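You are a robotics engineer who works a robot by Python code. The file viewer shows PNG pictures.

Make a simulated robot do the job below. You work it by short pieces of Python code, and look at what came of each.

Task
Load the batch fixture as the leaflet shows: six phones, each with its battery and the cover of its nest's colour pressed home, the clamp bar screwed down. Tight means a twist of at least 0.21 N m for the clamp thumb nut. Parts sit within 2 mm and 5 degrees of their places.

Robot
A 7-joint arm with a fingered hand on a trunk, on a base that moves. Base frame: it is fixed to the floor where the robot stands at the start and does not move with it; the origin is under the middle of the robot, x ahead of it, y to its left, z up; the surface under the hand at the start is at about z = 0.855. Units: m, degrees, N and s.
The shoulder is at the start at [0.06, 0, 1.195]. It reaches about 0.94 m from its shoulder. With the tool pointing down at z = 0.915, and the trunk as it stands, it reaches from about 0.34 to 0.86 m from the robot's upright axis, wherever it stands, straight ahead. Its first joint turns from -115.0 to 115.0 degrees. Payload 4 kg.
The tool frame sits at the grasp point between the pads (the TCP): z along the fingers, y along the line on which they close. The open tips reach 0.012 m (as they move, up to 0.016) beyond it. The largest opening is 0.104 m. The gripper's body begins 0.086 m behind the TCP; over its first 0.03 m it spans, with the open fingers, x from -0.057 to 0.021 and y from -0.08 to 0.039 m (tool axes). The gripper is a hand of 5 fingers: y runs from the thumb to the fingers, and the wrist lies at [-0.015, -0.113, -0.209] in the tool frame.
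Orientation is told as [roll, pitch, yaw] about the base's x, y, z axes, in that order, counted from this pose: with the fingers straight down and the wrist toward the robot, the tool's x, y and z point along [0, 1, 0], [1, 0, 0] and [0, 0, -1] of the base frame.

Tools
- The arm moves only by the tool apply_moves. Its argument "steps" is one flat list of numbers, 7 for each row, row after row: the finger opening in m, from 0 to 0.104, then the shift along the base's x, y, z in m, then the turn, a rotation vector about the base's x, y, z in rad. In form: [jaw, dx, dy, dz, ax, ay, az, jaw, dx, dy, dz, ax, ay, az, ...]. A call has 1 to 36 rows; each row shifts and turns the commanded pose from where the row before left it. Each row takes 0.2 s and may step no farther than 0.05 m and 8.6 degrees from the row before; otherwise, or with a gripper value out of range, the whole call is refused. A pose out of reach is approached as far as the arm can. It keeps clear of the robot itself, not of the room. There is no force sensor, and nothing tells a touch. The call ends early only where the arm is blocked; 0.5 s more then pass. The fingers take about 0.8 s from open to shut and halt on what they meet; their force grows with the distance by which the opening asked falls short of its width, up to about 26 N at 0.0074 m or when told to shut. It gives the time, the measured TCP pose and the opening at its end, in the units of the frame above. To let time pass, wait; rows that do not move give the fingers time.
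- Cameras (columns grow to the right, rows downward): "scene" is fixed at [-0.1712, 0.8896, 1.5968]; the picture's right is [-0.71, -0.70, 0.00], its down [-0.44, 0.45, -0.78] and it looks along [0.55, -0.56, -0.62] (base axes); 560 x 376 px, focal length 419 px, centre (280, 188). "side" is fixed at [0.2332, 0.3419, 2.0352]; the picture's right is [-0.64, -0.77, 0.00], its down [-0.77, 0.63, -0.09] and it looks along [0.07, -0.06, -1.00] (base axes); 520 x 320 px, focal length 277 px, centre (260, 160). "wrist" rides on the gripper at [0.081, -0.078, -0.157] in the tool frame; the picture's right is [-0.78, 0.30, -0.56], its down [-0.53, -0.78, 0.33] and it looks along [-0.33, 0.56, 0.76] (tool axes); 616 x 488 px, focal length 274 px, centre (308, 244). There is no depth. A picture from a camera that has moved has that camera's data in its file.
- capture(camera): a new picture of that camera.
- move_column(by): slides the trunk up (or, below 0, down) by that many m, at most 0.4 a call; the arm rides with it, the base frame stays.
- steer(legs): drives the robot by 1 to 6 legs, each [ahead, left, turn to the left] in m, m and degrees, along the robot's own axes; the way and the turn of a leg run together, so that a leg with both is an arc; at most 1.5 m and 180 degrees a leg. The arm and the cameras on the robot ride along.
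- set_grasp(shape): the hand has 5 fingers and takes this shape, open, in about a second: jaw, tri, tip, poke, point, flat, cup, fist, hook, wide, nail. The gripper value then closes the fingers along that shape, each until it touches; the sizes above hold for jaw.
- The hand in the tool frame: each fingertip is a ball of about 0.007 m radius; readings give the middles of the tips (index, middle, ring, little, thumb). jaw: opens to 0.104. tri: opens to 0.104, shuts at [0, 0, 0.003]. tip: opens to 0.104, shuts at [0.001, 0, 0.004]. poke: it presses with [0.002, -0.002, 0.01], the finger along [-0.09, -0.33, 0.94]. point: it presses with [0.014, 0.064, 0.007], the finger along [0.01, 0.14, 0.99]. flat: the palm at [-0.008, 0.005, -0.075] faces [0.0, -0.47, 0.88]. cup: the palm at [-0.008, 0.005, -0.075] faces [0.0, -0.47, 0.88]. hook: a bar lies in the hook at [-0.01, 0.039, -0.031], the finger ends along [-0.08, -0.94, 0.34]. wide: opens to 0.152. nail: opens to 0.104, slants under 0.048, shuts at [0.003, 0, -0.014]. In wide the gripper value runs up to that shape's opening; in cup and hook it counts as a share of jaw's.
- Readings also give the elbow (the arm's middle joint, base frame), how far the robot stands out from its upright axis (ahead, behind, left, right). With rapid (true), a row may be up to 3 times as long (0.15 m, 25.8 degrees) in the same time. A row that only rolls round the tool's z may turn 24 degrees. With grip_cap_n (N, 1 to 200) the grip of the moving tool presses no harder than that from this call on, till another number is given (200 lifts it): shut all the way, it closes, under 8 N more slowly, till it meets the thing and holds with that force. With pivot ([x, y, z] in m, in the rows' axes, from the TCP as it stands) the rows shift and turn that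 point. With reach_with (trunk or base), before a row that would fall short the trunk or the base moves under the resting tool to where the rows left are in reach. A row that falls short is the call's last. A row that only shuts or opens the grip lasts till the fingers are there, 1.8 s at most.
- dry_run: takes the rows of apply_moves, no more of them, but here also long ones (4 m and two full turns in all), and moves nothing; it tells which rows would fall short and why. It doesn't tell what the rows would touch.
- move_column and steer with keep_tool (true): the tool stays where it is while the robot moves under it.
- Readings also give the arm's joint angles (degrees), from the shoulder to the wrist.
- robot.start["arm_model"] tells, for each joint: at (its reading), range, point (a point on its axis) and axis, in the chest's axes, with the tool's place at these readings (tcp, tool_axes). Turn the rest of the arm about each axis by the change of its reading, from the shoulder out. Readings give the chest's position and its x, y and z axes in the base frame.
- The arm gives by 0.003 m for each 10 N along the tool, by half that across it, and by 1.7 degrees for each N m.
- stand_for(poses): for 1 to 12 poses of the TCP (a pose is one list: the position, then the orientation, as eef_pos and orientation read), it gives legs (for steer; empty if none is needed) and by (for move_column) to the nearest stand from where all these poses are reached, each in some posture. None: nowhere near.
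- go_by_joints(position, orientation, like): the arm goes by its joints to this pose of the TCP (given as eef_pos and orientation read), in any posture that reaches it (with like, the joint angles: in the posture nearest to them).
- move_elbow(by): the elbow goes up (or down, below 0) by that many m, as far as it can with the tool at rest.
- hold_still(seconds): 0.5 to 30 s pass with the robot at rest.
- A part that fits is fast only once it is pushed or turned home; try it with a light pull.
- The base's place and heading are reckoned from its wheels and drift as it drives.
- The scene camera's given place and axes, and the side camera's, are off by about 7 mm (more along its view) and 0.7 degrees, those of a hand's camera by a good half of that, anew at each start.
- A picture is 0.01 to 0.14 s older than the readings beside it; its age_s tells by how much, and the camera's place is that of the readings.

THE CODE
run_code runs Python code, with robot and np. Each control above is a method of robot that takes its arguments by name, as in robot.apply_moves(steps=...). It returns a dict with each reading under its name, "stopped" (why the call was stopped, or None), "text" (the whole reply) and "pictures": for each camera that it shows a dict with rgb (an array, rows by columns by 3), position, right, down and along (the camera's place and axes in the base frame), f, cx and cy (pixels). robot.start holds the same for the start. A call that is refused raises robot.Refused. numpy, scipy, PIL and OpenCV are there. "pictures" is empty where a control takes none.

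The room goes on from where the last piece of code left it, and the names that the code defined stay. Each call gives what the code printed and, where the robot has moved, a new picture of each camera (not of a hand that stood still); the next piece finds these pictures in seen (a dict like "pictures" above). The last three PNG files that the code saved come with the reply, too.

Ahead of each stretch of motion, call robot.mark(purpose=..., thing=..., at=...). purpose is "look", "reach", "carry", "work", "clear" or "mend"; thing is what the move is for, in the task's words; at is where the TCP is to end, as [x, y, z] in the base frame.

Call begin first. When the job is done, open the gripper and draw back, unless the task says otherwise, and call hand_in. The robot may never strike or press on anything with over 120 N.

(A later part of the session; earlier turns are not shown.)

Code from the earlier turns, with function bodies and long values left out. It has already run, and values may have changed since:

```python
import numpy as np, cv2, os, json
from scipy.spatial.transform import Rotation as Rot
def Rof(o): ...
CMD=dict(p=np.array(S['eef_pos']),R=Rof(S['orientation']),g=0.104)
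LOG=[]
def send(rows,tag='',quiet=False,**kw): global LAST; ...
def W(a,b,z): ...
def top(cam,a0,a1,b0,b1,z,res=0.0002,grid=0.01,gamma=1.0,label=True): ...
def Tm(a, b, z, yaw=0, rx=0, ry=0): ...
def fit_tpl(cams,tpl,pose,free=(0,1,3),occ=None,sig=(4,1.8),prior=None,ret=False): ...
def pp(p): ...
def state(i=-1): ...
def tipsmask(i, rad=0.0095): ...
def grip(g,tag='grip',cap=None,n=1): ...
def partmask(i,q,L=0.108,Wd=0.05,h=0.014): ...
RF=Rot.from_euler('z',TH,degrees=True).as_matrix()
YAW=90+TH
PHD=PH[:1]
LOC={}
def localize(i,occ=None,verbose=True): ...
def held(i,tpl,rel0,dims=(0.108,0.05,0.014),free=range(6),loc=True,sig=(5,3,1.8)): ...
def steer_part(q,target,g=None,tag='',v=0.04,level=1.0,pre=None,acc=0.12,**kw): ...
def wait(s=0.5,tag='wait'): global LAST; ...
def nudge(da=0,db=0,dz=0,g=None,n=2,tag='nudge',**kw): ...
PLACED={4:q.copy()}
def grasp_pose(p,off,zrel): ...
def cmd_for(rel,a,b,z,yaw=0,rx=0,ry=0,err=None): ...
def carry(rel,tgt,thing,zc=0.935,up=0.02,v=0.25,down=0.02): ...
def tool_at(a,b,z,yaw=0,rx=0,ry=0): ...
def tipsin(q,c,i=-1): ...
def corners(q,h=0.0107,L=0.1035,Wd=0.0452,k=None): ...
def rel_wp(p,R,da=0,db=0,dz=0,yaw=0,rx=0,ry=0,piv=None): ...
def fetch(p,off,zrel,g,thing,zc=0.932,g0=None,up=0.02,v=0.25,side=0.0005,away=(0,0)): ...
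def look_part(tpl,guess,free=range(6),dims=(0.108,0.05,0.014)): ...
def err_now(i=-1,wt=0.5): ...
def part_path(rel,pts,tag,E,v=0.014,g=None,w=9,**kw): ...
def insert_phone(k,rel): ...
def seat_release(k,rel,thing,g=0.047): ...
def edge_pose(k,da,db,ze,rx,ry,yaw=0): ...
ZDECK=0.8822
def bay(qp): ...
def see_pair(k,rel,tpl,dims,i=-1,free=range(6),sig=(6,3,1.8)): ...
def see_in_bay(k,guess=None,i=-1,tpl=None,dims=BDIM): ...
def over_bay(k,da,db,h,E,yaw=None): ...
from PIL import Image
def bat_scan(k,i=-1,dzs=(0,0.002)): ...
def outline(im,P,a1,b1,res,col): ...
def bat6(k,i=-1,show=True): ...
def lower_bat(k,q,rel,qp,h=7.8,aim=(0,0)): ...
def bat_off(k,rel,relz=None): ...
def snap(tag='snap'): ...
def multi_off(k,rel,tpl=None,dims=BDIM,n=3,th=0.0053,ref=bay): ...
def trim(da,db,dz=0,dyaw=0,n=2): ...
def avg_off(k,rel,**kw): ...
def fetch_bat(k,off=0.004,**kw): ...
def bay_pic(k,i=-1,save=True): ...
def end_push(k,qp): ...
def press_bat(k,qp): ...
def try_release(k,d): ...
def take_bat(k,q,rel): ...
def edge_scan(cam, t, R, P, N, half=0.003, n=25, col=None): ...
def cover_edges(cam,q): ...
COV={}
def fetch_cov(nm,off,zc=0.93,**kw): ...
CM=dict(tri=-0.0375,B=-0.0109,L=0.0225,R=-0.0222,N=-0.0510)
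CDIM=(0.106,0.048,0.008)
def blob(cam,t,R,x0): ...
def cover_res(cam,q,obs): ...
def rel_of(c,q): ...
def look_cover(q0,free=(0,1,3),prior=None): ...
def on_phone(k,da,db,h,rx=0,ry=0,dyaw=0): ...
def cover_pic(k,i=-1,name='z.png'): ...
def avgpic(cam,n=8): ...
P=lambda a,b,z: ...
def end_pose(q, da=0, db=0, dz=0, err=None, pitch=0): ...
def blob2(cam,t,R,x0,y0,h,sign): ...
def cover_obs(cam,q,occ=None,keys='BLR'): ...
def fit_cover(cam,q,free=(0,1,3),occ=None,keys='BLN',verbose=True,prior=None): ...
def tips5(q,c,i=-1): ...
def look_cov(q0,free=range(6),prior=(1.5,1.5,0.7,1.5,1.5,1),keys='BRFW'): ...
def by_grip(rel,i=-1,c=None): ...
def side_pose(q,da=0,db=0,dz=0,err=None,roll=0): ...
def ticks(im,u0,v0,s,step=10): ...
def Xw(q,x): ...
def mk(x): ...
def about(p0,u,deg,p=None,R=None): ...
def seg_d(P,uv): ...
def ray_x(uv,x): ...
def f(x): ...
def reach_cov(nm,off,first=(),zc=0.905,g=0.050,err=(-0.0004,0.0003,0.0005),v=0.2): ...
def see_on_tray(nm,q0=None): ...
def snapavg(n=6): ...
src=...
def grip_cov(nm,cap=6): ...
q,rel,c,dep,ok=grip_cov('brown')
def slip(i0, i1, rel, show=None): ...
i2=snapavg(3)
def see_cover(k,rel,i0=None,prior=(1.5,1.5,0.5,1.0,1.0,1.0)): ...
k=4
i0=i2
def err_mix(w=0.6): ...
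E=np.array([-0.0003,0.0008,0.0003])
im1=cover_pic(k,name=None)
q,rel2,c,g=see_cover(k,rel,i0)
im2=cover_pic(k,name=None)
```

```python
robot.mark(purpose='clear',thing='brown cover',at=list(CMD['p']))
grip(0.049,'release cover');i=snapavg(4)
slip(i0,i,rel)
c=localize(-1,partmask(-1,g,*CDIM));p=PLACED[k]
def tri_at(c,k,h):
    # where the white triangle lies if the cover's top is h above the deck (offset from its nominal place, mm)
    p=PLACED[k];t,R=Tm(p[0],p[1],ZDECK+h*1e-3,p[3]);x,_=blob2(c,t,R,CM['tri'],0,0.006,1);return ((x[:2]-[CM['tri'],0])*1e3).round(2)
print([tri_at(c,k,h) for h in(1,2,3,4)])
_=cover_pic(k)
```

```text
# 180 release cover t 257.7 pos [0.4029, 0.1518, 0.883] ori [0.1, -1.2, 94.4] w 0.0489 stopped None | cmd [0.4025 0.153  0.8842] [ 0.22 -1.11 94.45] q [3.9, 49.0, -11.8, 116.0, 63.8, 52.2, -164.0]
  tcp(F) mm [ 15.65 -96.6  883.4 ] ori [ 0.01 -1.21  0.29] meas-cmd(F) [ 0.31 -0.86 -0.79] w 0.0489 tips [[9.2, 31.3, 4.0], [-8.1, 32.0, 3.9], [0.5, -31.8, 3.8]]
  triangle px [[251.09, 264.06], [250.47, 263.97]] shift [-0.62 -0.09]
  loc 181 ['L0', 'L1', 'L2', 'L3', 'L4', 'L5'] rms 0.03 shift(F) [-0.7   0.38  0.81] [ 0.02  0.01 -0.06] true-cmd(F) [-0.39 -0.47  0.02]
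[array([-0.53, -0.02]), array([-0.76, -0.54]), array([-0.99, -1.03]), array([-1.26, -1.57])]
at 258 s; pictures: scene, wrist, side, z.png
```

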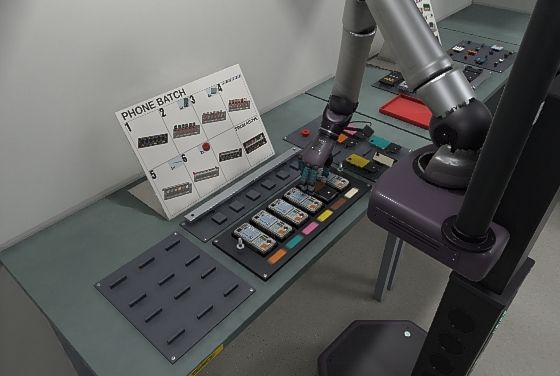

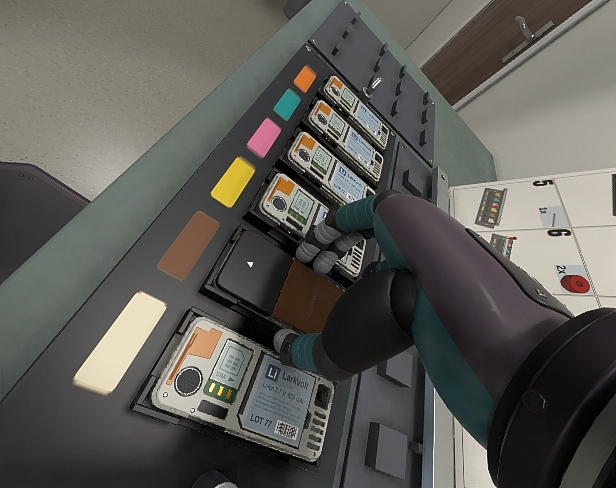

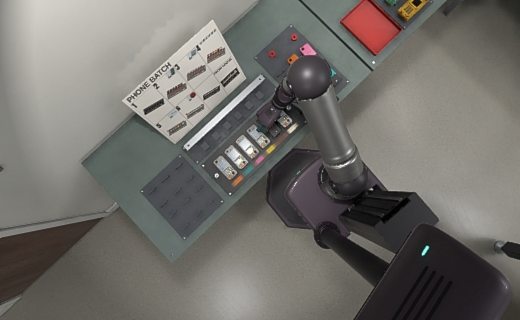

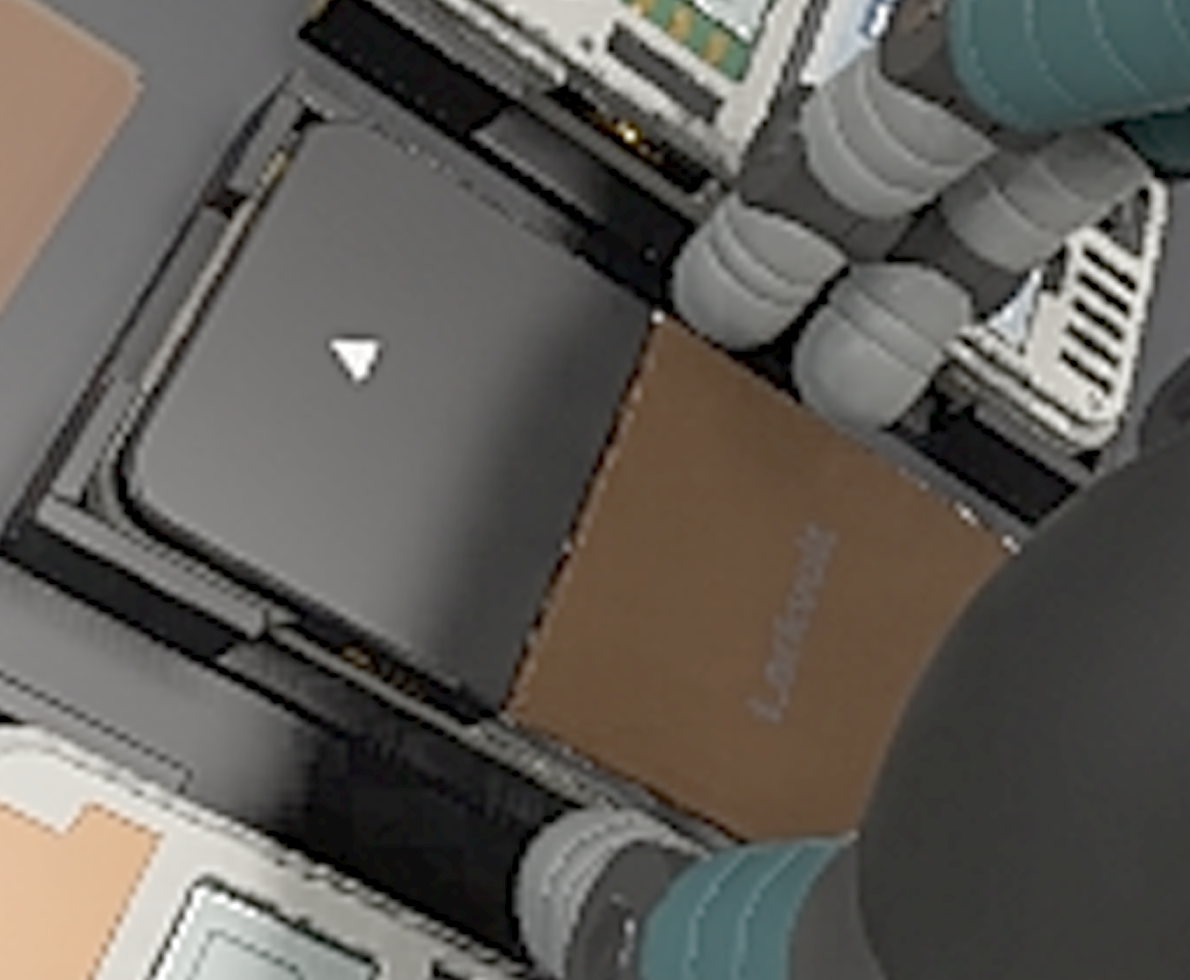

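```python
def press_cov(k,name,da=0.0):
    p=PLACED[k];R=Rof([0,0,YAW])
    tgt=W(p[0]+da,p[1]-0.001,0.8822)-RF@np.array([-0.0003,0.0003,0])
    robot.mark(purpose='work',thing='press the %s cover home'%name,at=list(tgt+[0,0,0.01]))
    c0=CMD['p'];d=tgt-c0;rv=Rot.from_matrix(R@CMD['R'].T).as_rotvec();up=0.901-c0[2];g=CMD['g']
    rows=[[g,0,0,up*0.55,0,0,0],[g,0,0,up*0.45,*(rv/3)],[g*0.8,d[0]*0.0,d[1]*0.0,0,*(rv/3)],[0,d[0]/2,d[1]/2,0,*(rv/3)],[0,d[0]/2,d[1]/2,-0.001,0,0,0],[0,0,0,-0.003,0,0,0]]
    rest=tgt[2]-0.897
    rows+=[[0,0,0,rest*f,0,0,0] for f in(0.3,0.3,0.25,0.15)]
    r=send(rows,'press cover',grip_cap_n=20);state();snapavg(3);c=localize(-1,partmask(-1,np.r_[p[0],p[1],0.8835,p[3],0,0],*CDIM))
    print('  triangle',[tri_at(c,k,h) for h in(1,2)]);return cover_pic(k)
im=press_cov(4,'brown')
```

```text
# 182 press cover t 260.3 pos [0.3975, 0.1471, 0.8951] ori [-0.2, 0.8, 93.8] w 0.0 stopped None | cmd [0.3979 0.1512 0.8822] [-0.    0.   94.07] q [3.2, 46.3, -12.2, 117.7, 62.7, 50.5, -162.3]
  tcp(F) mm [  10.32 -101.84  895.19] ori [-0.18  0.79 -0.35] meas-cmd(F) [-0.32 -4.6  12.99] w 0.0 tips [[9.2, 3.0, 4.2], [-8.5, 2.7, 3.4], [1.3, -12.9, 5.0]]
  loc 183 ['L0', 'L1', 'L2', 'L3', 'L4', 'L5'] rms 0.06 shift(F) [-0.14  0.97 -0.29] [ 0.02 -0.    0.03] true-cmd(F) [-0.46 -3.63 12.69]
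  triangle [array([-0.36,  0.32]), array([-0.64, -0.15])]
at 260 s; pictures: scene, wrist, side, z.png
```

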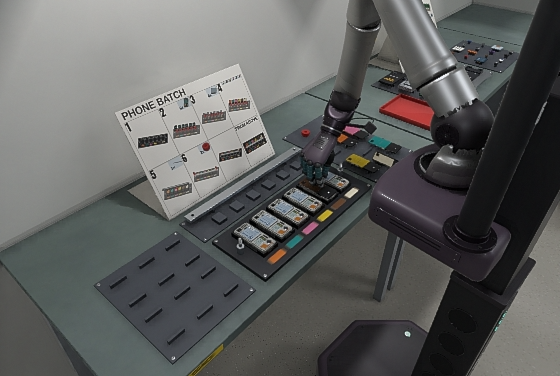

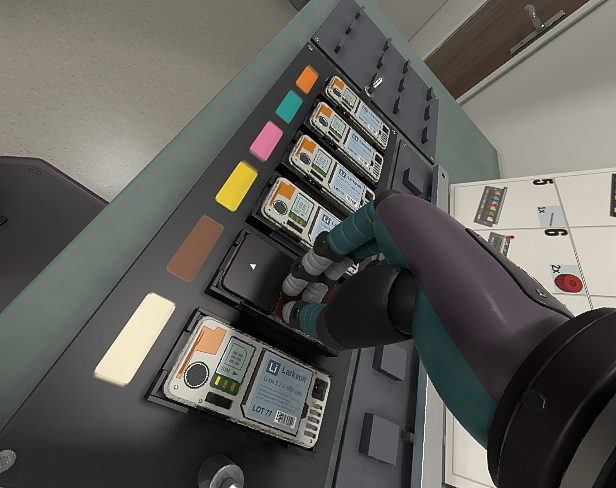

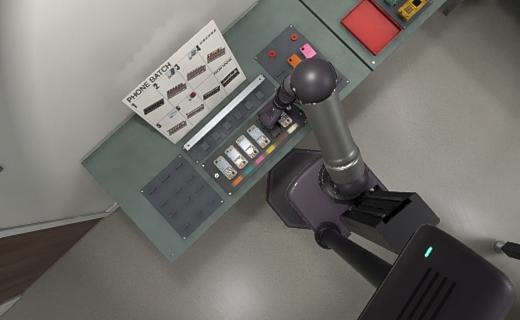

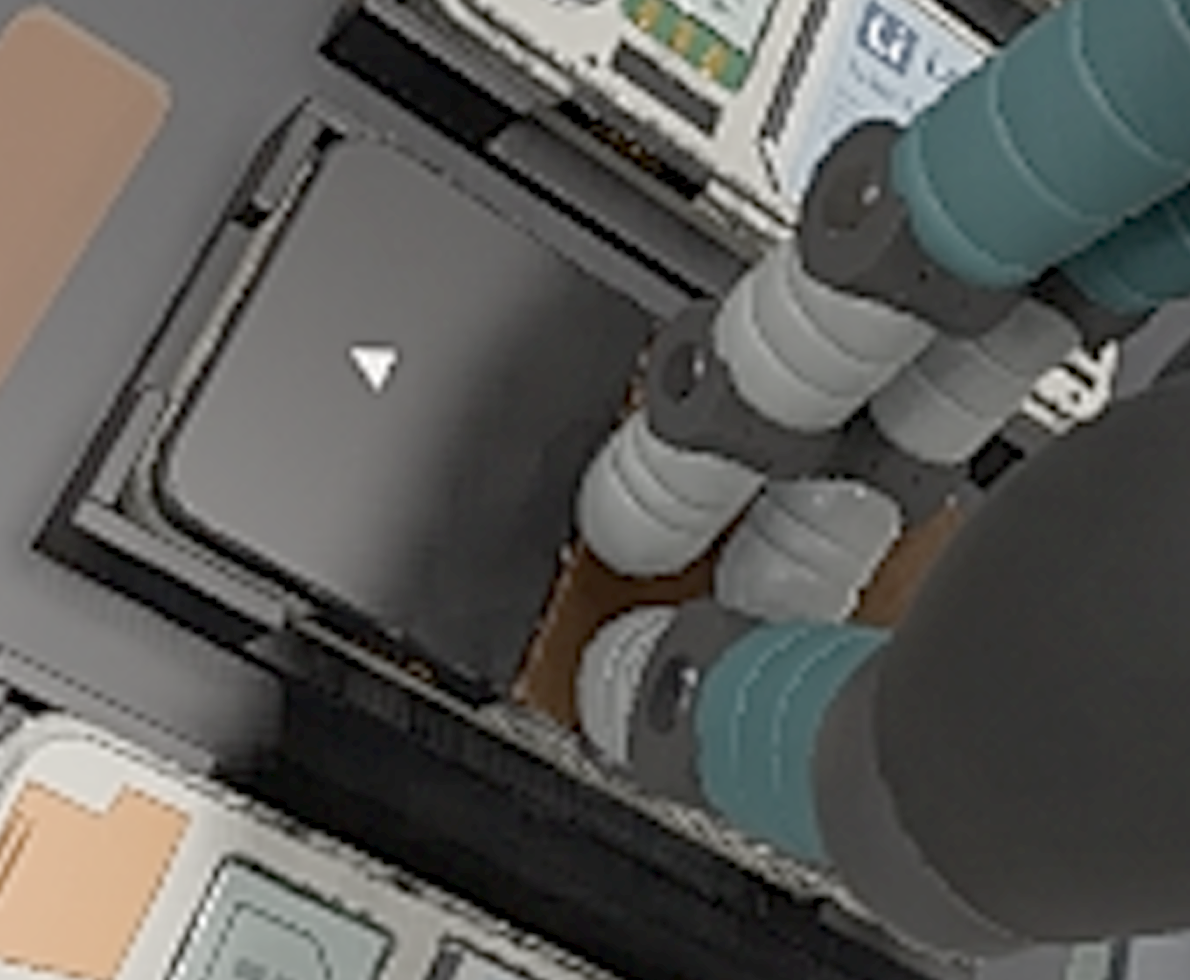

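```python
robot.mark(purpose='work',thing='press the brown cover home',at=list(CMD['p']+RF@[0,0.009,0.012]))
rows=[[0,0,0,0.008,0,0,0],[0,*(RF@[0,0.001,0.007]),0,0,0],[0,*(RF@[0,0.007,0.0]),0,0,0],[0,*(RF@[0,0.001,-0.005]),0,0,0],[0,0,0,-0.005,0,0,0],[0,0,0,-0.0035,0,0,0]]
r=send(rows,'press cover');state();snapavg(3);p=PLACED[4];c=localize(-1,partmask(-1,np.r_[p[0],p[1],0.8835,p[3],0,0],*CDIM))
print('  triangle',[tri_at(c,4,h) for h in(1,2)]);tipsin(np.r_[p[0],p[1],0.8834,p[3],0,0],c);_=cover_pic(4)
```

```text
# 184 press cover t 262.2 pos [0.3924, 0.1584, 0.894] ori [0.4, -0.2, 94.0] w 0.0 stopped None | cmd [0.3972 0.1602 0.8837] [-0.    0.   94.07] q [2.3, 46.5, -11.8, 118.4, 64.0, 50.8, -162.5]
  tcp(F) mm [  6.18 -89.09 893.42] ori [ 0.35 -0.23 -0.15] meas-cmd(F) [-4.45 -0.84  9.72] w 0.0 tips [[3.8, 2.8, 3.3], [-11.4, -3.2, 1.7], [-1.9, -4.0, 2.0]]
  loc 185 ['L0', 'L1', 'L2', 'L3', 'L4', 'L5'] rms 0.05 shift(F) [-0.2   0.67 -0.11] [ 0.02  0.   -0.04] true-cmd(F) [-4.64 -0.18  9.61]
  triangle [array([-0.18,  1.2 ]), array([-0.44,  0.77])]
  tips in part frame [[-8.1, 10.4, 6.6], [7.0, 4.3, 8.1], [-2.5, 3.5, 7.9]]
at 262 s; pictures: scene, wrist, side, z.png
```

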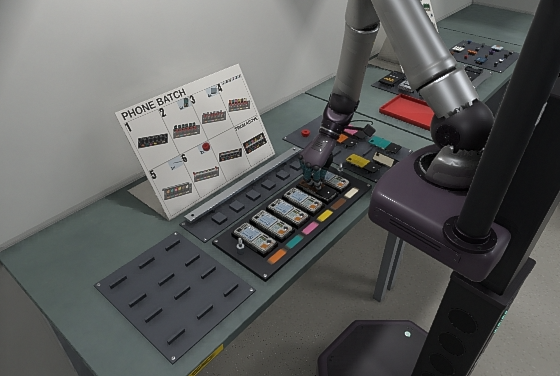

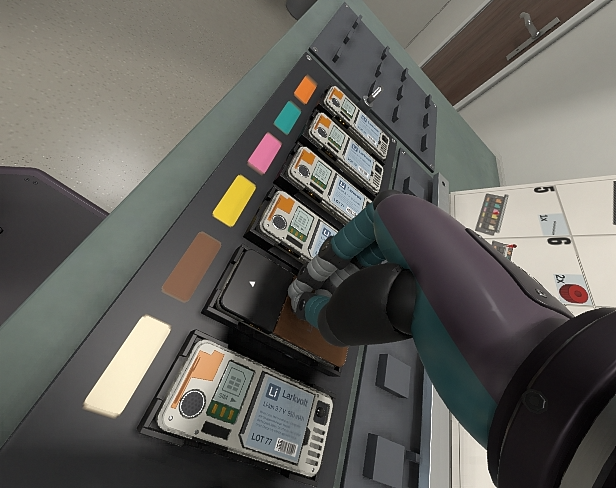

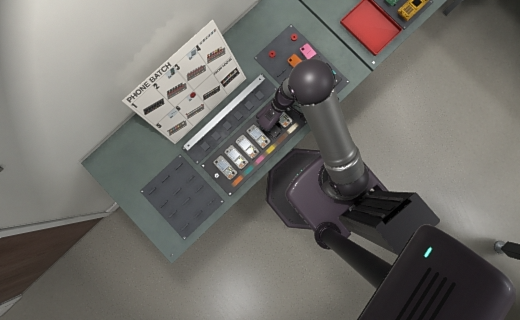

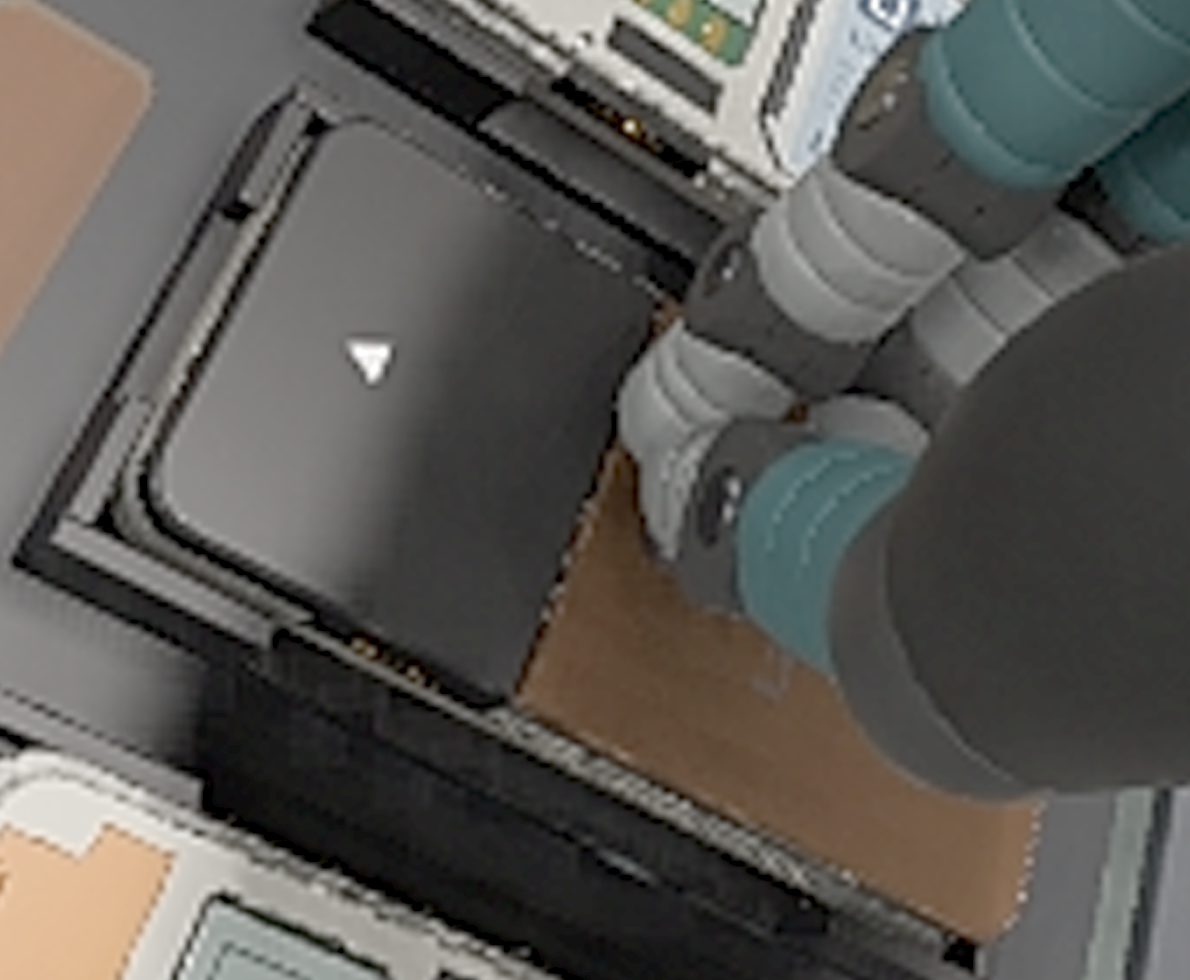

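```python
COV['yellow'][:4]=[-0.01456,-0.29965,0.8719,-1.05]
def leave(nm,zc=0.93,g=0.05):
    c0=CMD['p'];u=(W(*COV[nm][:3])-c0)*[1,1,0];u/=np.linalg.norm(u)
    return [(np.r_[c0[:2],0.905],CMD['R'],0.0),(np.r_[(c0+u*0.015)[:2],zc],CMD['R'],0.01),(np.r_[(c0+u*0.06)[:2],zc],CMD['R'],g)]
def check_z(names):
    c=LOC[max(LOC)]
    for nm in names:
        try: print('  ',nm,end='');fit_cover(c,COV[nm],free=(0,1,2,3),keys='BLFW',occ=tipsmask(-1))
        except Exception as e: print('   (not seen)')
q,rel,c,dep=reach_cov('yellow',0.006,first=leave('yellow'),zc=0.93)
i=snapavg(4);q,rel,c,dep=see_on_tray('yellow');check_z(['teal'])
Image.fromarray(top(c,-0.06,0.08,-0.20,-0.06,0.8834,res=0.00018,grid=0.01,gamma=0.6)).save('cv.png')
```

```text
# 186 at yellow cover t 265.3 pos [0.3924, -0.0534, 0.8736] ori [0.0, -1.3, 92.9] w 0.0497 stopped None | cmd [ 0.3935 -0.0522  0.8712] [ 0.   -1.1  93.02] q [31.8, 56.2, -12.4, 98.4, 41.6, 63.9, -165.9]
  tcp(F) mm [  -9.32 -300.56  873.94] ori [-0.07 -1.32 -1.21] meas-cmd(F) [-1.17 -0.7   2.74] w 0.0497 tips [[7.7, 31.8, 4.4], [-8.1, 31.8, 4.1], [-0.2, -33.3, 3.2]]
  loc 186 ['L0', 'L1', 'L2', 'L3', 'L4', 'L5', 'cv_nl', 'fx_nr'] rms 0.07 shift(F) [-0.38  0.31 -0.22] [-0.04 -0.01 -0.  ] true-cmd(F) [-1.55 -0.4   2.52]
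  cover a -14.37 b -299.39 z 871.90 yaw -0.99 rx 0.00 ry 0.00 | {'t': [0.07, 0.02]} {'B': (20, 0.45, 0.43), 'L': (5, -0.08, 0.37), 'N': (11, -0.24, 0.26)}
  rel [4.69 0.72 1.83] free z 869.04 nominal tips [[-3.9, 31.1, -1.6], [13.5, 31.1, -1.6], [4.6, -34.0, -1.9]]
  loc 187 ['L0', 'L1', 'L2', 'L3', 'L4', 'L5', 'cv_nl', 'fx_nr'] rms 0.07 shift(F) [-0.38  0.32 -0.21] [-0.05 -0.01 -0.  ] true-cmd(F) [-1.55 -0.39  2.52]
  cover a -14.38 b -299.39 z 871.90 yaw -0.97 rx 0.00 ry 0.00 | {'t': [0.09, 0.03]} {'B': (20, 0.51, 0.39), 'L': (5, -0.09, 0.37), 'N': (10, -0.25, 0.05)}
  rel [4.69 0.72 1.83] free z 869.12 nominal tips [[-3.9, 31.1, -1.6], [13.5, 31.1, -1.6], [4.5, -34.0, -1.9]]
   teal  cover a -3.53 b -455.16 z 860.04 yaw 16.11 rx 0.00 ry 0.00 | {'t': [-3.81, 9.79]} {'B': (8, 0.02, 0.12), 'L': (1, -0.01, 0.0), 'F': (5, -0.03, 0.13)}
at 265 s; pictures: scene, wrist, side, cv.png
```

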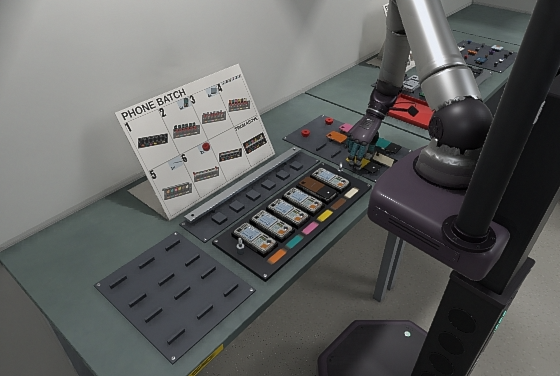

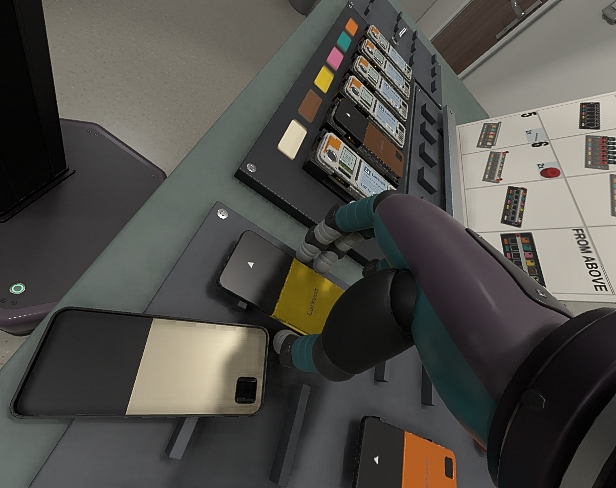

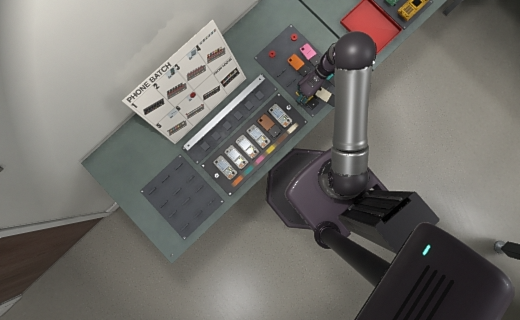

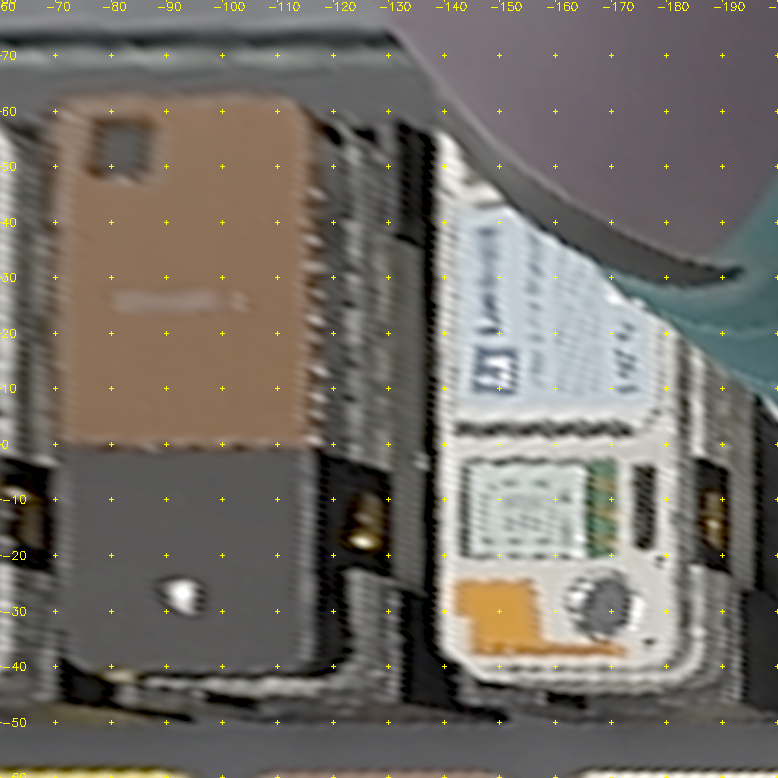

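```python
def trim_depth(nm,dep,want=-3.7):
    dz=want-dep[:,2].mean();db=-((dep[0,1]+dep[1,1])/2+dep[2,1])/2
    if abs(dz)<0.55: return None
    trim(0,db*0.7 if abs(db)>0.8 else 0,dz*0.9,0);snapavg(3);return see_on_tray(nm)
q,rel,c,dep=trim_depth('yellow',dep)
```

```text
# 188 trim t 267.2 pos [0.393, -0.0507, 0.8698] ori [-0.1, -1.3, 92.9] w 0.0497 stopped None | cmd [ 0.3934 -0.0512  0.8694] [ 0.   -1.1  93.02] q [34.5, 55.9, -8.7, 98.5, 38.9, 62.2, -163.9]
  tcp(F) mm [  -9.1  -298.37  870.42] ori [-0.11 -1.32 -1.18] meas-cmd(F) [-0.95  0.47  1.02] w 0.0497 tips [[7.7, 31.8, 4.4], [-8.1, 31.8, 4.1], [-0.2, -33.3, 3.2]]
  loc 189 ['L0', 'L1', 'L2', 'L3', 'L4', 'L5', 'cv_nl', 'fx_nr'] rms 0.13 shift(F) [ 0.13 -0.02  0.66] [ 0.01 -0.   -0.05] true-cmd(F) [-0.82  0.45  1.68]
  cover a -14.37 b -299.40 z 871.90 yaw -1.21 rx 0.00 ry 0.00 | {'t': [0.06, -0.01]} {'B': (20, 0.62, 0.52), 'L': (6, 0.05, 0.32), 'N': (11, -0.24, 0.2)}
  rel [ 5.37 -1.1  -0.86] free z 868.78 nominal tips [[-3.3, 33.0, -4.2], [14.1, 33.0, -4.2], [5.4, -32.1, -4.6]]
at 267 s; pictures: scene, wrist, side
```

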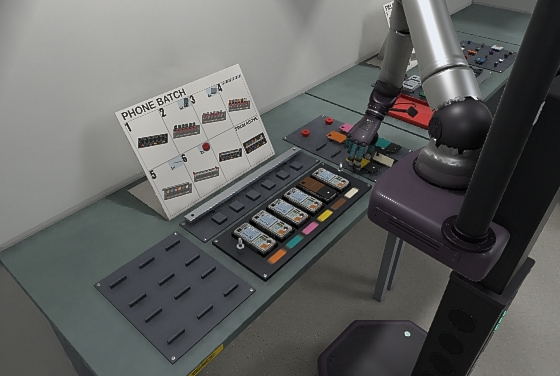

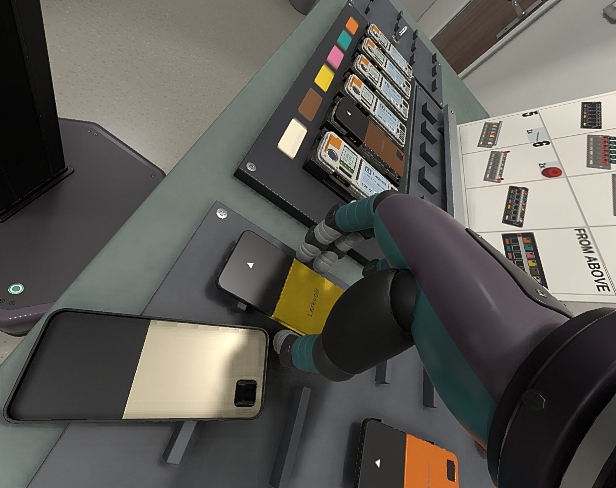

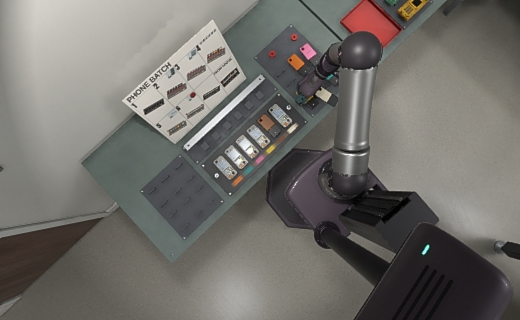

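```python
trim(0,0,0.5,0);snapavg(3);q,rel,c,dep=see_on_tray('yellow')
if -4.5<dep[:,2].min() and dep[:,2].max()<-2.9:
    q,rel,c,dep,ok=grip_cov('yellow')
```

```text
# 190 trim t 267.7 pos [0.3927, -0.0512, 0.8707] ori [-0.1, -1.3, 92.9] w 0.0497 stopped None | cmd [ 0.3934 -0.0512  0.8699] [ 0.   -1.1  93.02] q [34.5, 56.0, -8.7, 98.4, 38.9, 62.1, -163.9]
  tcp(F) mm [  -8.23 -299.15  869.97] ori [-0.11 -1.36 -1.3 ] meas-cmd(F) [-0.08 -0.31  0.07] w 0.0497 tips [[7.7, 31.8, 4.4], [-8.1, 31.8, 4.1], [-0.2, -33.3, 3.2]]
  loc 191 ['L0', 'L1', 'L2', 'L3', 'L4', 'L5', 'cv_nl', 'fx_nr'] rms 0.11 shift(F) [-0.56  0.65  0.52] [-0.02 -0.    0.05] true-cmd(F) [-0.64  0.34  0.59]
  cover a -14.47 b -299.41 z 871.90 yaw -1.23 rx 0.00 ry 0.00 | {'t': [0.04, -0.02]} {'B': (19, 0.45, 0.5), 'L': (4, 0.08, 0.11), 'N': (11, -0.27, 0.17)}
  rel [ 5.65 -0.99 -1.44] free z 869.28 nominal tips [[-3.0, 32.9, -4.8], [14.4, 32.9, -4.7], [5.7, -32.2, -5.2]]
at 268 s; pictures: scene, wrist, side
```

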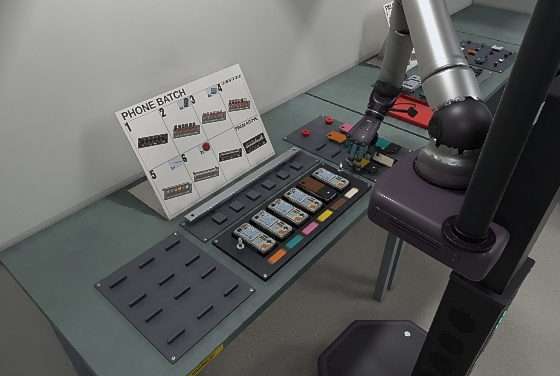

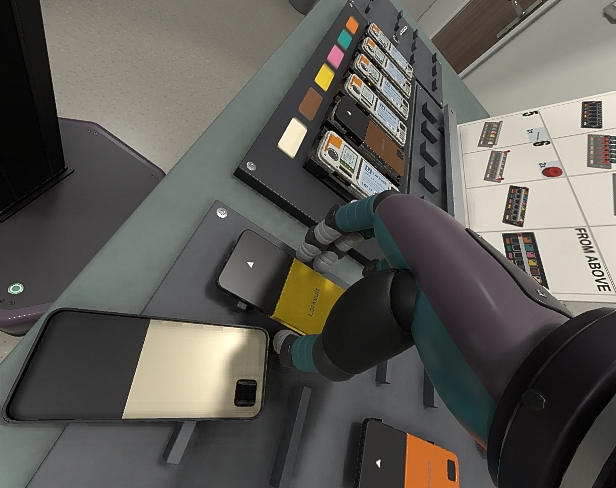

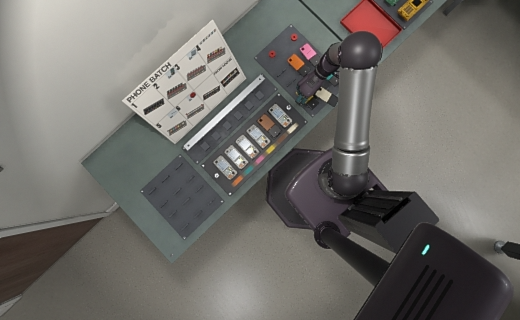

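```python
g=CMD['g'];send([[g,0,0,0.0006,0,0,0]]*2+[[g,0,0,0,0,0,0]],'trim');state();snapavg(3);q,rel,c,dep=see_on_tray('yellow')
def depth_ok(dep): return -4.5<dep[:,2].min() and dep[:,2].max()<-2.9
ok=False
if depth_ok(dep):
    q,rel,c,dep,ok=grip_cov('yellow')
```

```text
# 192 trim t 268.6 pos [0.3946, -0.0522, 0.8698] ori [-0.1, -1.4, 92.7] w 0.0497 stopped None | cmd [ 0.3934 -0.0512  0.8711] [ 0.   -1.1  93.02] q [34.4, 55.9, -8.7, 98.3, 38.8, 62.3, -163.7]
  tcp(F) mm [  -7.49 -299.57  870.48] ori [-0.11 -1.34 -1.27] meas-cmd(F) [ 0.67 -0.72 -0.62] w 0.0497 tips [[7.7, 31.8, 4.4], [-8.1, 31.8, 4.1], [-0.2, -33.3, 3.2]]
  loc 193 ['L0', 'L1', 'L2', 'L3', 'L4', 'L5', 'cv_nl', 'fx_nr'] rms 0.12 shift(F) [-0.31  0.76  0.8 ] [-0.01 -0.    0.02] true-cmd(F) [0.37 0.04 0.18]
  cover a -14.43 b -299.42 z 871.90 yaw -1.12 rx 0.00 ry 0.00 | {'t': [0.08, -0.0]} {'B': (20, 0.48, 0.38), 'L': (5, 0.01, 0.16), 'N': (10, -0.29, 0.24)}
  rel [ 6.62 -0.75 -0.65] free z 868.48 nominal tips [[-2.0, 32.7, -4.0], [15.4, 32.6, -4.0], [6.6, -32.5, -4.4]]
# 194 grip cover t 269.9 pos [0.3946, -0.0518, 0.8702] ori [-0.2, -1.4, 92.7] w 0.0406 stopped None | cmd [ 0.3934 -0.0512  0.8711] [ 0.   -1.1  93.02] q [34.4, 55.9, -8.6, 98.4, 38.8, 62.2, -163.7]
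  tcp(F) mm [  -7.49 -299.16  870.89] ori [-0.17 -1.34 -1.27] meas-cmd(F) [ 0.67 -0.32 -0.21] w 0.0406 tips [[9.2, 26.2, 4.0], [-7.8, 26.4, 4.1], [-0.3, -28.8, 3.4]]
  loc 195 ['L0', 'L1', 'L2', 'L3', 'L4', 'L5', 'cv_nl', 'fx_nr'] rms 0.07 shift(F) [-0.3   0.9   0.89] [-0.02  0.    0.02] true-cmd(F) [0.37 0.59 0.68]
  cover a -14.61 b -298.74 z 871.90 yaw -1.71 rx 0.00 ry 0.00 | {'t': [0.03, -0.01]} {'B': (17, 0.62, 0.57), 'L': (3, 0.07, 0.09), 'N': (10, -0.22, 0.22)}
  rel [ 6.82 -0.63 -0.16] free z 869.13 nominal tips [[-2.1, 26.9, -3.6], [15.3, 27.2, -3.6], [7.1, -28.0, -3.8]]
  ok
at 270 s; pictures: scene, wrist, side
```

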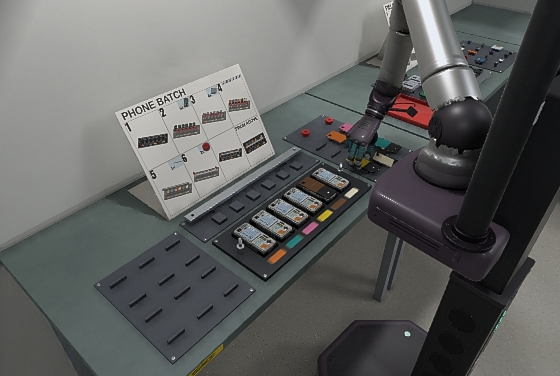

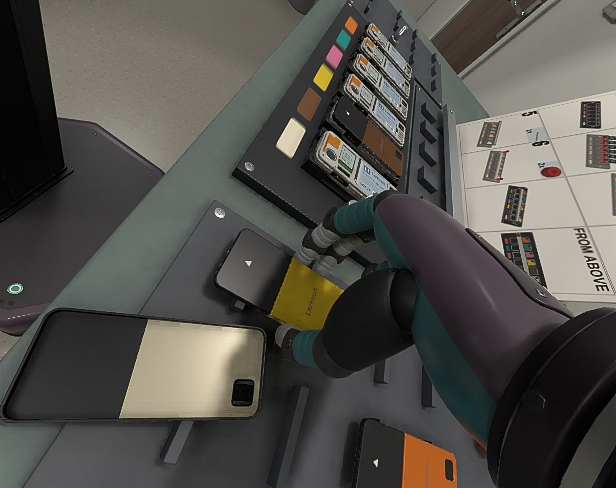

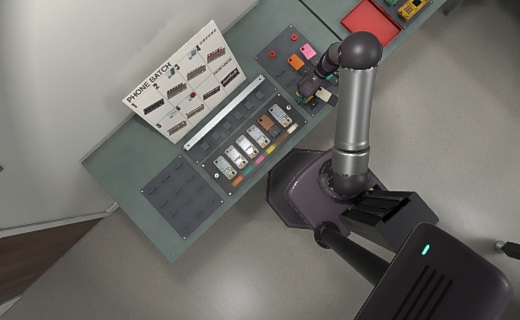

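```python
src2=src.replace(">0.2: im,inn",">0.2 and abs(np.median(dv.mean(2)))<0.35: im,inn").replace("defs=dict(","xl=np.linspace(-0.043,-0.014,15)\n    defs=dict(D=(np.c_[xl,xl*0+CM['L']-0.0003,xl*0],[0,1,0]),")
exec(src2)
for keys in('BLN','BLND'):
    fit_cover(c,q,free=(0,1,3),occ=tipsmask(-1),keys=keys)
    fit_cover(LOC[167],COV['brown'],free=(0,1,3),occ=tipsmask(167),keys=keys)
def phone_now(k,i,verbose=True):
    c=LOC[i];p0=PLACED[k].copy();p0[2]=ZDECK;p0[4:]=0;b=bay(p0)
    qp,sp=fit_tpl(c,PHD,p0,free=(0,1,3),occ=tipsmask(i)|partmask(i,np.r_[b[0],b[1],ZDECK-0.002,b[3],0,0],0.043,0.039,0.0))
    if verbose: print('  phone',k,'in',i,pp(qp),'%.2f'%sp)
    return qp,sp
for i in(173,179,181,183,185): phone_now(3,i)
for i in(173,181,185): phone_now(2,i);phone_now(5,i)
```

```text
cover a -14.59 b -298.67 z 871.90 yaw -1.59 rx 0.00 ry 0.00 | {'t': [0.01, 0.0]} {'B': (17, 0.12, 0.11), 'L': (3, -0.02, 0.03), 'N': (10, -0.17, 0.23)}
  cover a 115.19 b -299.52 z 871.90 yaw -0.29 rx 0.00 ry 0.00 | {'t': [0.05, 0.01]} {'B': (18, 0.33, 0.29), 'L': (4, -0.05, 0.36), 'N': (11, -0.36, 0.18)}
  cover a -14.59 b -298.68 z 871.90 yaw -1.59 rx 0.00 ry 0.00 | {'t': [0.0, 0.01]} {'B': (17, 0.11, 0.11), 'L': (3, -0.0, 0.02), 'N': (10, -0.17, 0.22), 'D': (11, -0.01, 0.56)}
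  cover a 115.16 b -299.21 z 871.90 yaw -0.08 rx 0.00 ry 0.00 | {'t': [0.11, -0.16]} {'B': (18, 0.35, 0.25), 'L': (3, -0.57, 0.39), 'N': (11, -0.31, 0.53), 'D': (13, 0.1, 0.31)}
  phone 3 in 173 a 10.78 b -30.86 z 882.20 yaw 0.06 rx 0.00 ry 0.00 0.97
  phone 3 in 179 a 10.79 b -30.94 z 882.20 yaw -0.11 rx 0.00 ry 0.00 0.97
  phone 3 in 181 a 10.80 b -30.93 z 882.20 yaw -0.03 rx 0.00 ry 0.00 0.97
  phone 3 in 183 a 10.84 b -30.76 z 882.20 yaw 0.05 rx 0.00 ry 0.00 0.98
  phone 3 in 185 a 10.86 b -30.89 z 882.20 yaw 0.08 rx 0.00 ry 0.00 0.97
  phone 2 in 173 a 10.86 b 33.01 z 882.20 yaw 0.36 rx 0.00 ry 0.00 0.94
  phone 5 in 173 a 10.24 b -158.87 z 882.20 yaw -0.07 rx 0.00 ry 0.00 0.86
  phone 2 in 181 a 10.87 b 33.01 z 882.20 yaw 0.23 rx 0.00 ry 0.00 0.94
  phone 5 in 181 a 10.32 b -158.96 z 882.20 yaw -0.02 rx 0.00 ry 0.00 0.88
  phone 2 in 185 a 10.94 b 32.86 z 882.20 yaw 0.13 rx 0.00 ry 0.00 0.96
  phone 5 in 185 a 10.36 b -158.98 z 882.20 yaw -0.01 rx 0.00 ry 0.00 0.91
at 270 s; pictures: none, as the robot has not moved
```

```python
PLACED[3]=np.array([0.01081,-0.03088,ZDECK,0.02,0,0]);PLACED[2]=np.array([0.01089,0.03296,ZDECK,0.24,0,0]);PLACED[5]=np.array([0.0103,-0.15894,ZDECK,0.0,0,0])
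q=fit_cover(c,q,free=(0,1,3),occ=tipsmask(-1),keys='BLND');rel=rel_of(c,q)
def see_cover(k,rel,i0):
    snapavg(3);g=by_grip(rel);c=localize(-1,partmask(-1,g,*CDIM));g=by_grip(rel,c=c);p=PLACED[k]
    off=(g[:3]-[p[0],p[1],ZDECK])*1e3;print('  by grip: off',off.round(2),(g[3:]-[p[3],0,0]).round(2))
    s=slip(i0,len(LOG)-1,rel);return off,s,c,g
def carry_cov(k,nm,rel,i0,zc=0.93):
    r=carry(rel,on_phone(k,1.7,-1.7,8.0,3.0,1.3),nm+' cover',zc=zc,up=0.02,v=0.2,down=0.018)
    assert LOG[-1]['w']>0.037,'lost it'
    return see_cover(k,rel,i0)
def seat_cov(k,rel,i0):
    E=err_mix(0.5)
    pts=[on_phone(k,1.8,-1.8,6.5,3.0,1.3),on_phone(k,1.8,-1.8,4.4,3.0,1.3),on_phone(k,-0.7,-1.6,4.4,3.0,1.3),on_phone(k,-0.7,0.8,4.4,3.0,1.3),on_phone(k,-0.6,0.7,3.3,0.8,0.4),on_phone(k,-0.4,0.5,2.5,0,0)]
    part_path(rel,pts,'seat cover',E,v=0.011,w=7);return see_cover(k,rel,i0)
k=3;i0=len(LOG)-1
off,s,c,g=carry_cov(3,'yellow',rel,i0)
if np.abs(s).max()<1.0:
    off,s,c,g=seat_cov(3,rel,i0)
_=cover_pic(3)
```

```text
cover a -14.59 b -298.68 z 871.90 yaw -1.59 rx 0.00 ry 0.00 | {'t': [0.0, 0.01]} {'B': (17, 0.11, 0.11), 'L': (3, -0.0, 0.02), 'N': (10, -0.17, 0.22), 'D': (11, -0.01, 0.56)}
# 196 over yellow cover t 273.6 pos [0.4025, 0.2171, 0.8922] ori [1.2, -4.6, 94.1] w 0.0404 stopped None | cmd [0.4023 0.2166 0.8904] [ 1.12 -4.33 94.34] q [13.0, 48.3, 8.3, 117.0, 57.8, 41.6, -153.8]
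  tcp(F) mm [ 19.43 -31.92 892.67] ori [ 1.16 -4.57  0.05] meas-cmd(F) [-0.26  0.35  2.31] w 0.0404 tips [[7.6, 27.1, 4.0], [-7.8, 26.4, 4.1], [-0.3, -28.8, 3.4]]
  loc 197 ['L0', 'L1', 'L2', 'L3', 'L4', 'fx_fl', 'fx_nl'] rms 0.11 shift(F) [-0.03  0.92 -1.22] [-0.02  0.   -0.04] true-cmd(F) [-0.3   1.27  1.09]
  by grip: off [ 1.8  -0.7   9.49] [-0.24  3.23  1.34]
  triangle px [[248.69, 262.93], [248.97, 264.15]] shift [0.29 1.22]
at 274 s; pictures: scene, wrist, side, z.png
```

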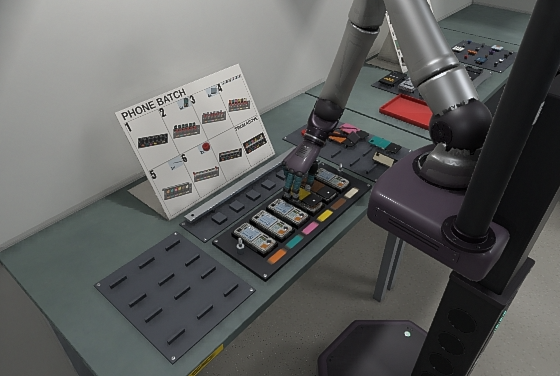

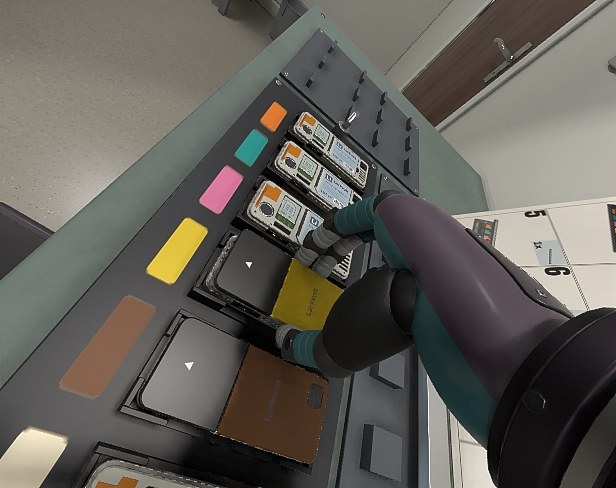

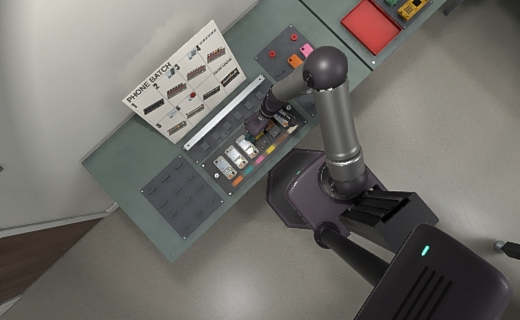

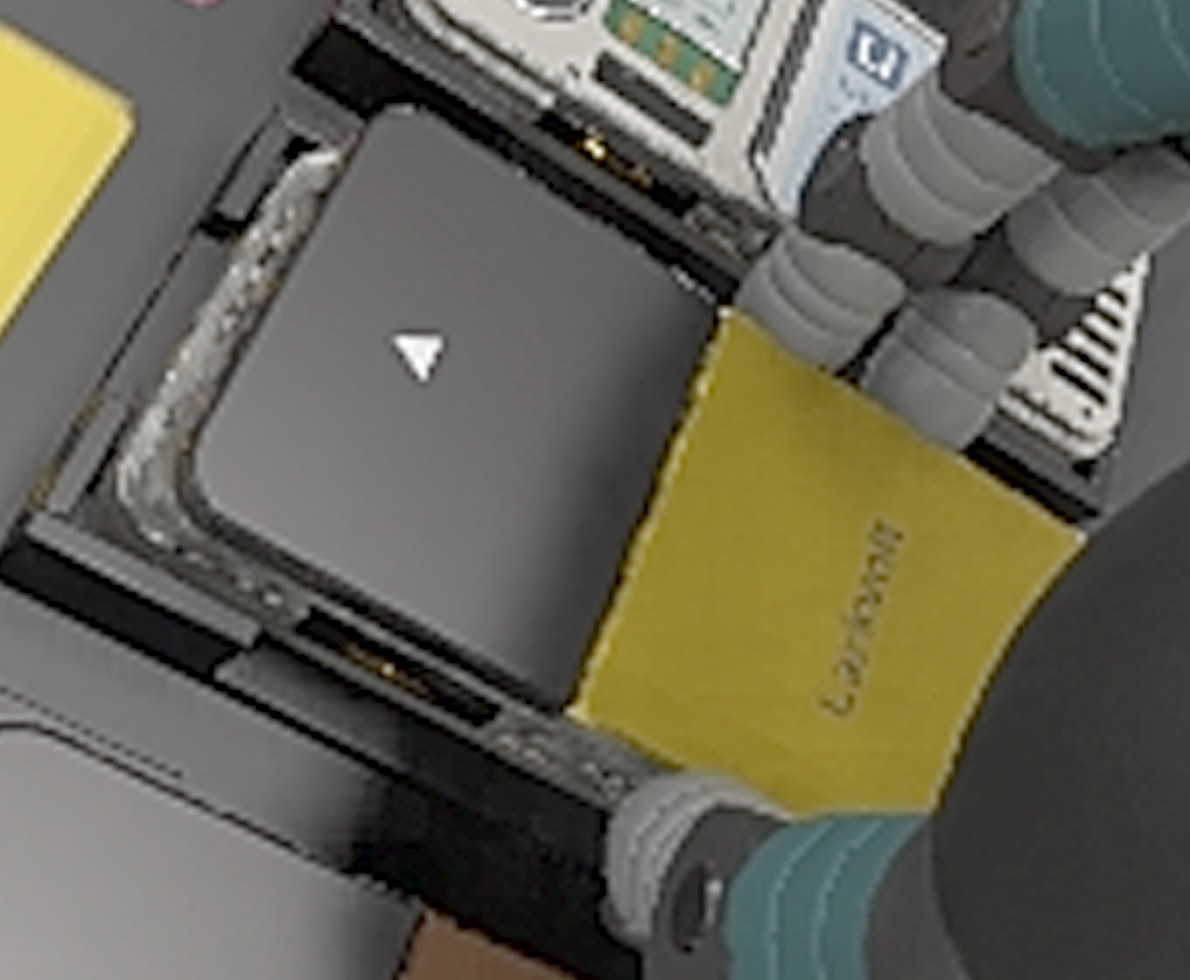

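```python
import inspect
c=LOC[197];g=by_grip(rel,c=c);print(pp(g))
q=fit_cover(c,g,free=(0,1,3),keys='BLND',occ=tipsmask(-1))
q2=fit_cover(c,g,free=(0,1,2,3),keys='BLND',occ=tipsmask(-1))
q3=fit_cover(c,g,free=(0,1,3,4,5),keys='BLND',occ=tipsmask(-1))
slip(195,197,rel,show='z.png')
```

```text
a 12.61 b -31.58 z 891.69 yaw -0.22 rx 3.23 ry 1.34
  cover a 13.04 b -31.54 z 891.69 yaw 0.80 rx 3.23 ry 1.34 | {'t': [0.08, -0.02]} {'B': (18, 0.09, 0.15), 'N': (9, 1.01, 1.08), 'D': (15, 0.01, 0.21)}
  cover a 13.38 b -30.96 z 890.73 yaw 0.69 rx 3.23 ry 1.34 | {'t': [-0.02, -0.12]} {'B': (18, 0.02, 0.16), 'L': (3, -0.09, 0.17), 'N': (10, -0.11, 0.93), 'D': (15, 0.05, 0.23)}
  cover a 13.02 b -31.55 z 891.69 yaw 1.06 rx 3.52 ry 1.68 | {'t': [0.04, 0.03]} {'B': (18, 0.1, 0.16), 'N': (9, -0.15, 0.96), 'D': (15, -0.04, 0.21)}
  triangle px [[248.69, 262.93], [248.97, 264.15]] shift [0.29 1.22]
at 274 s; pictures: z.png
```

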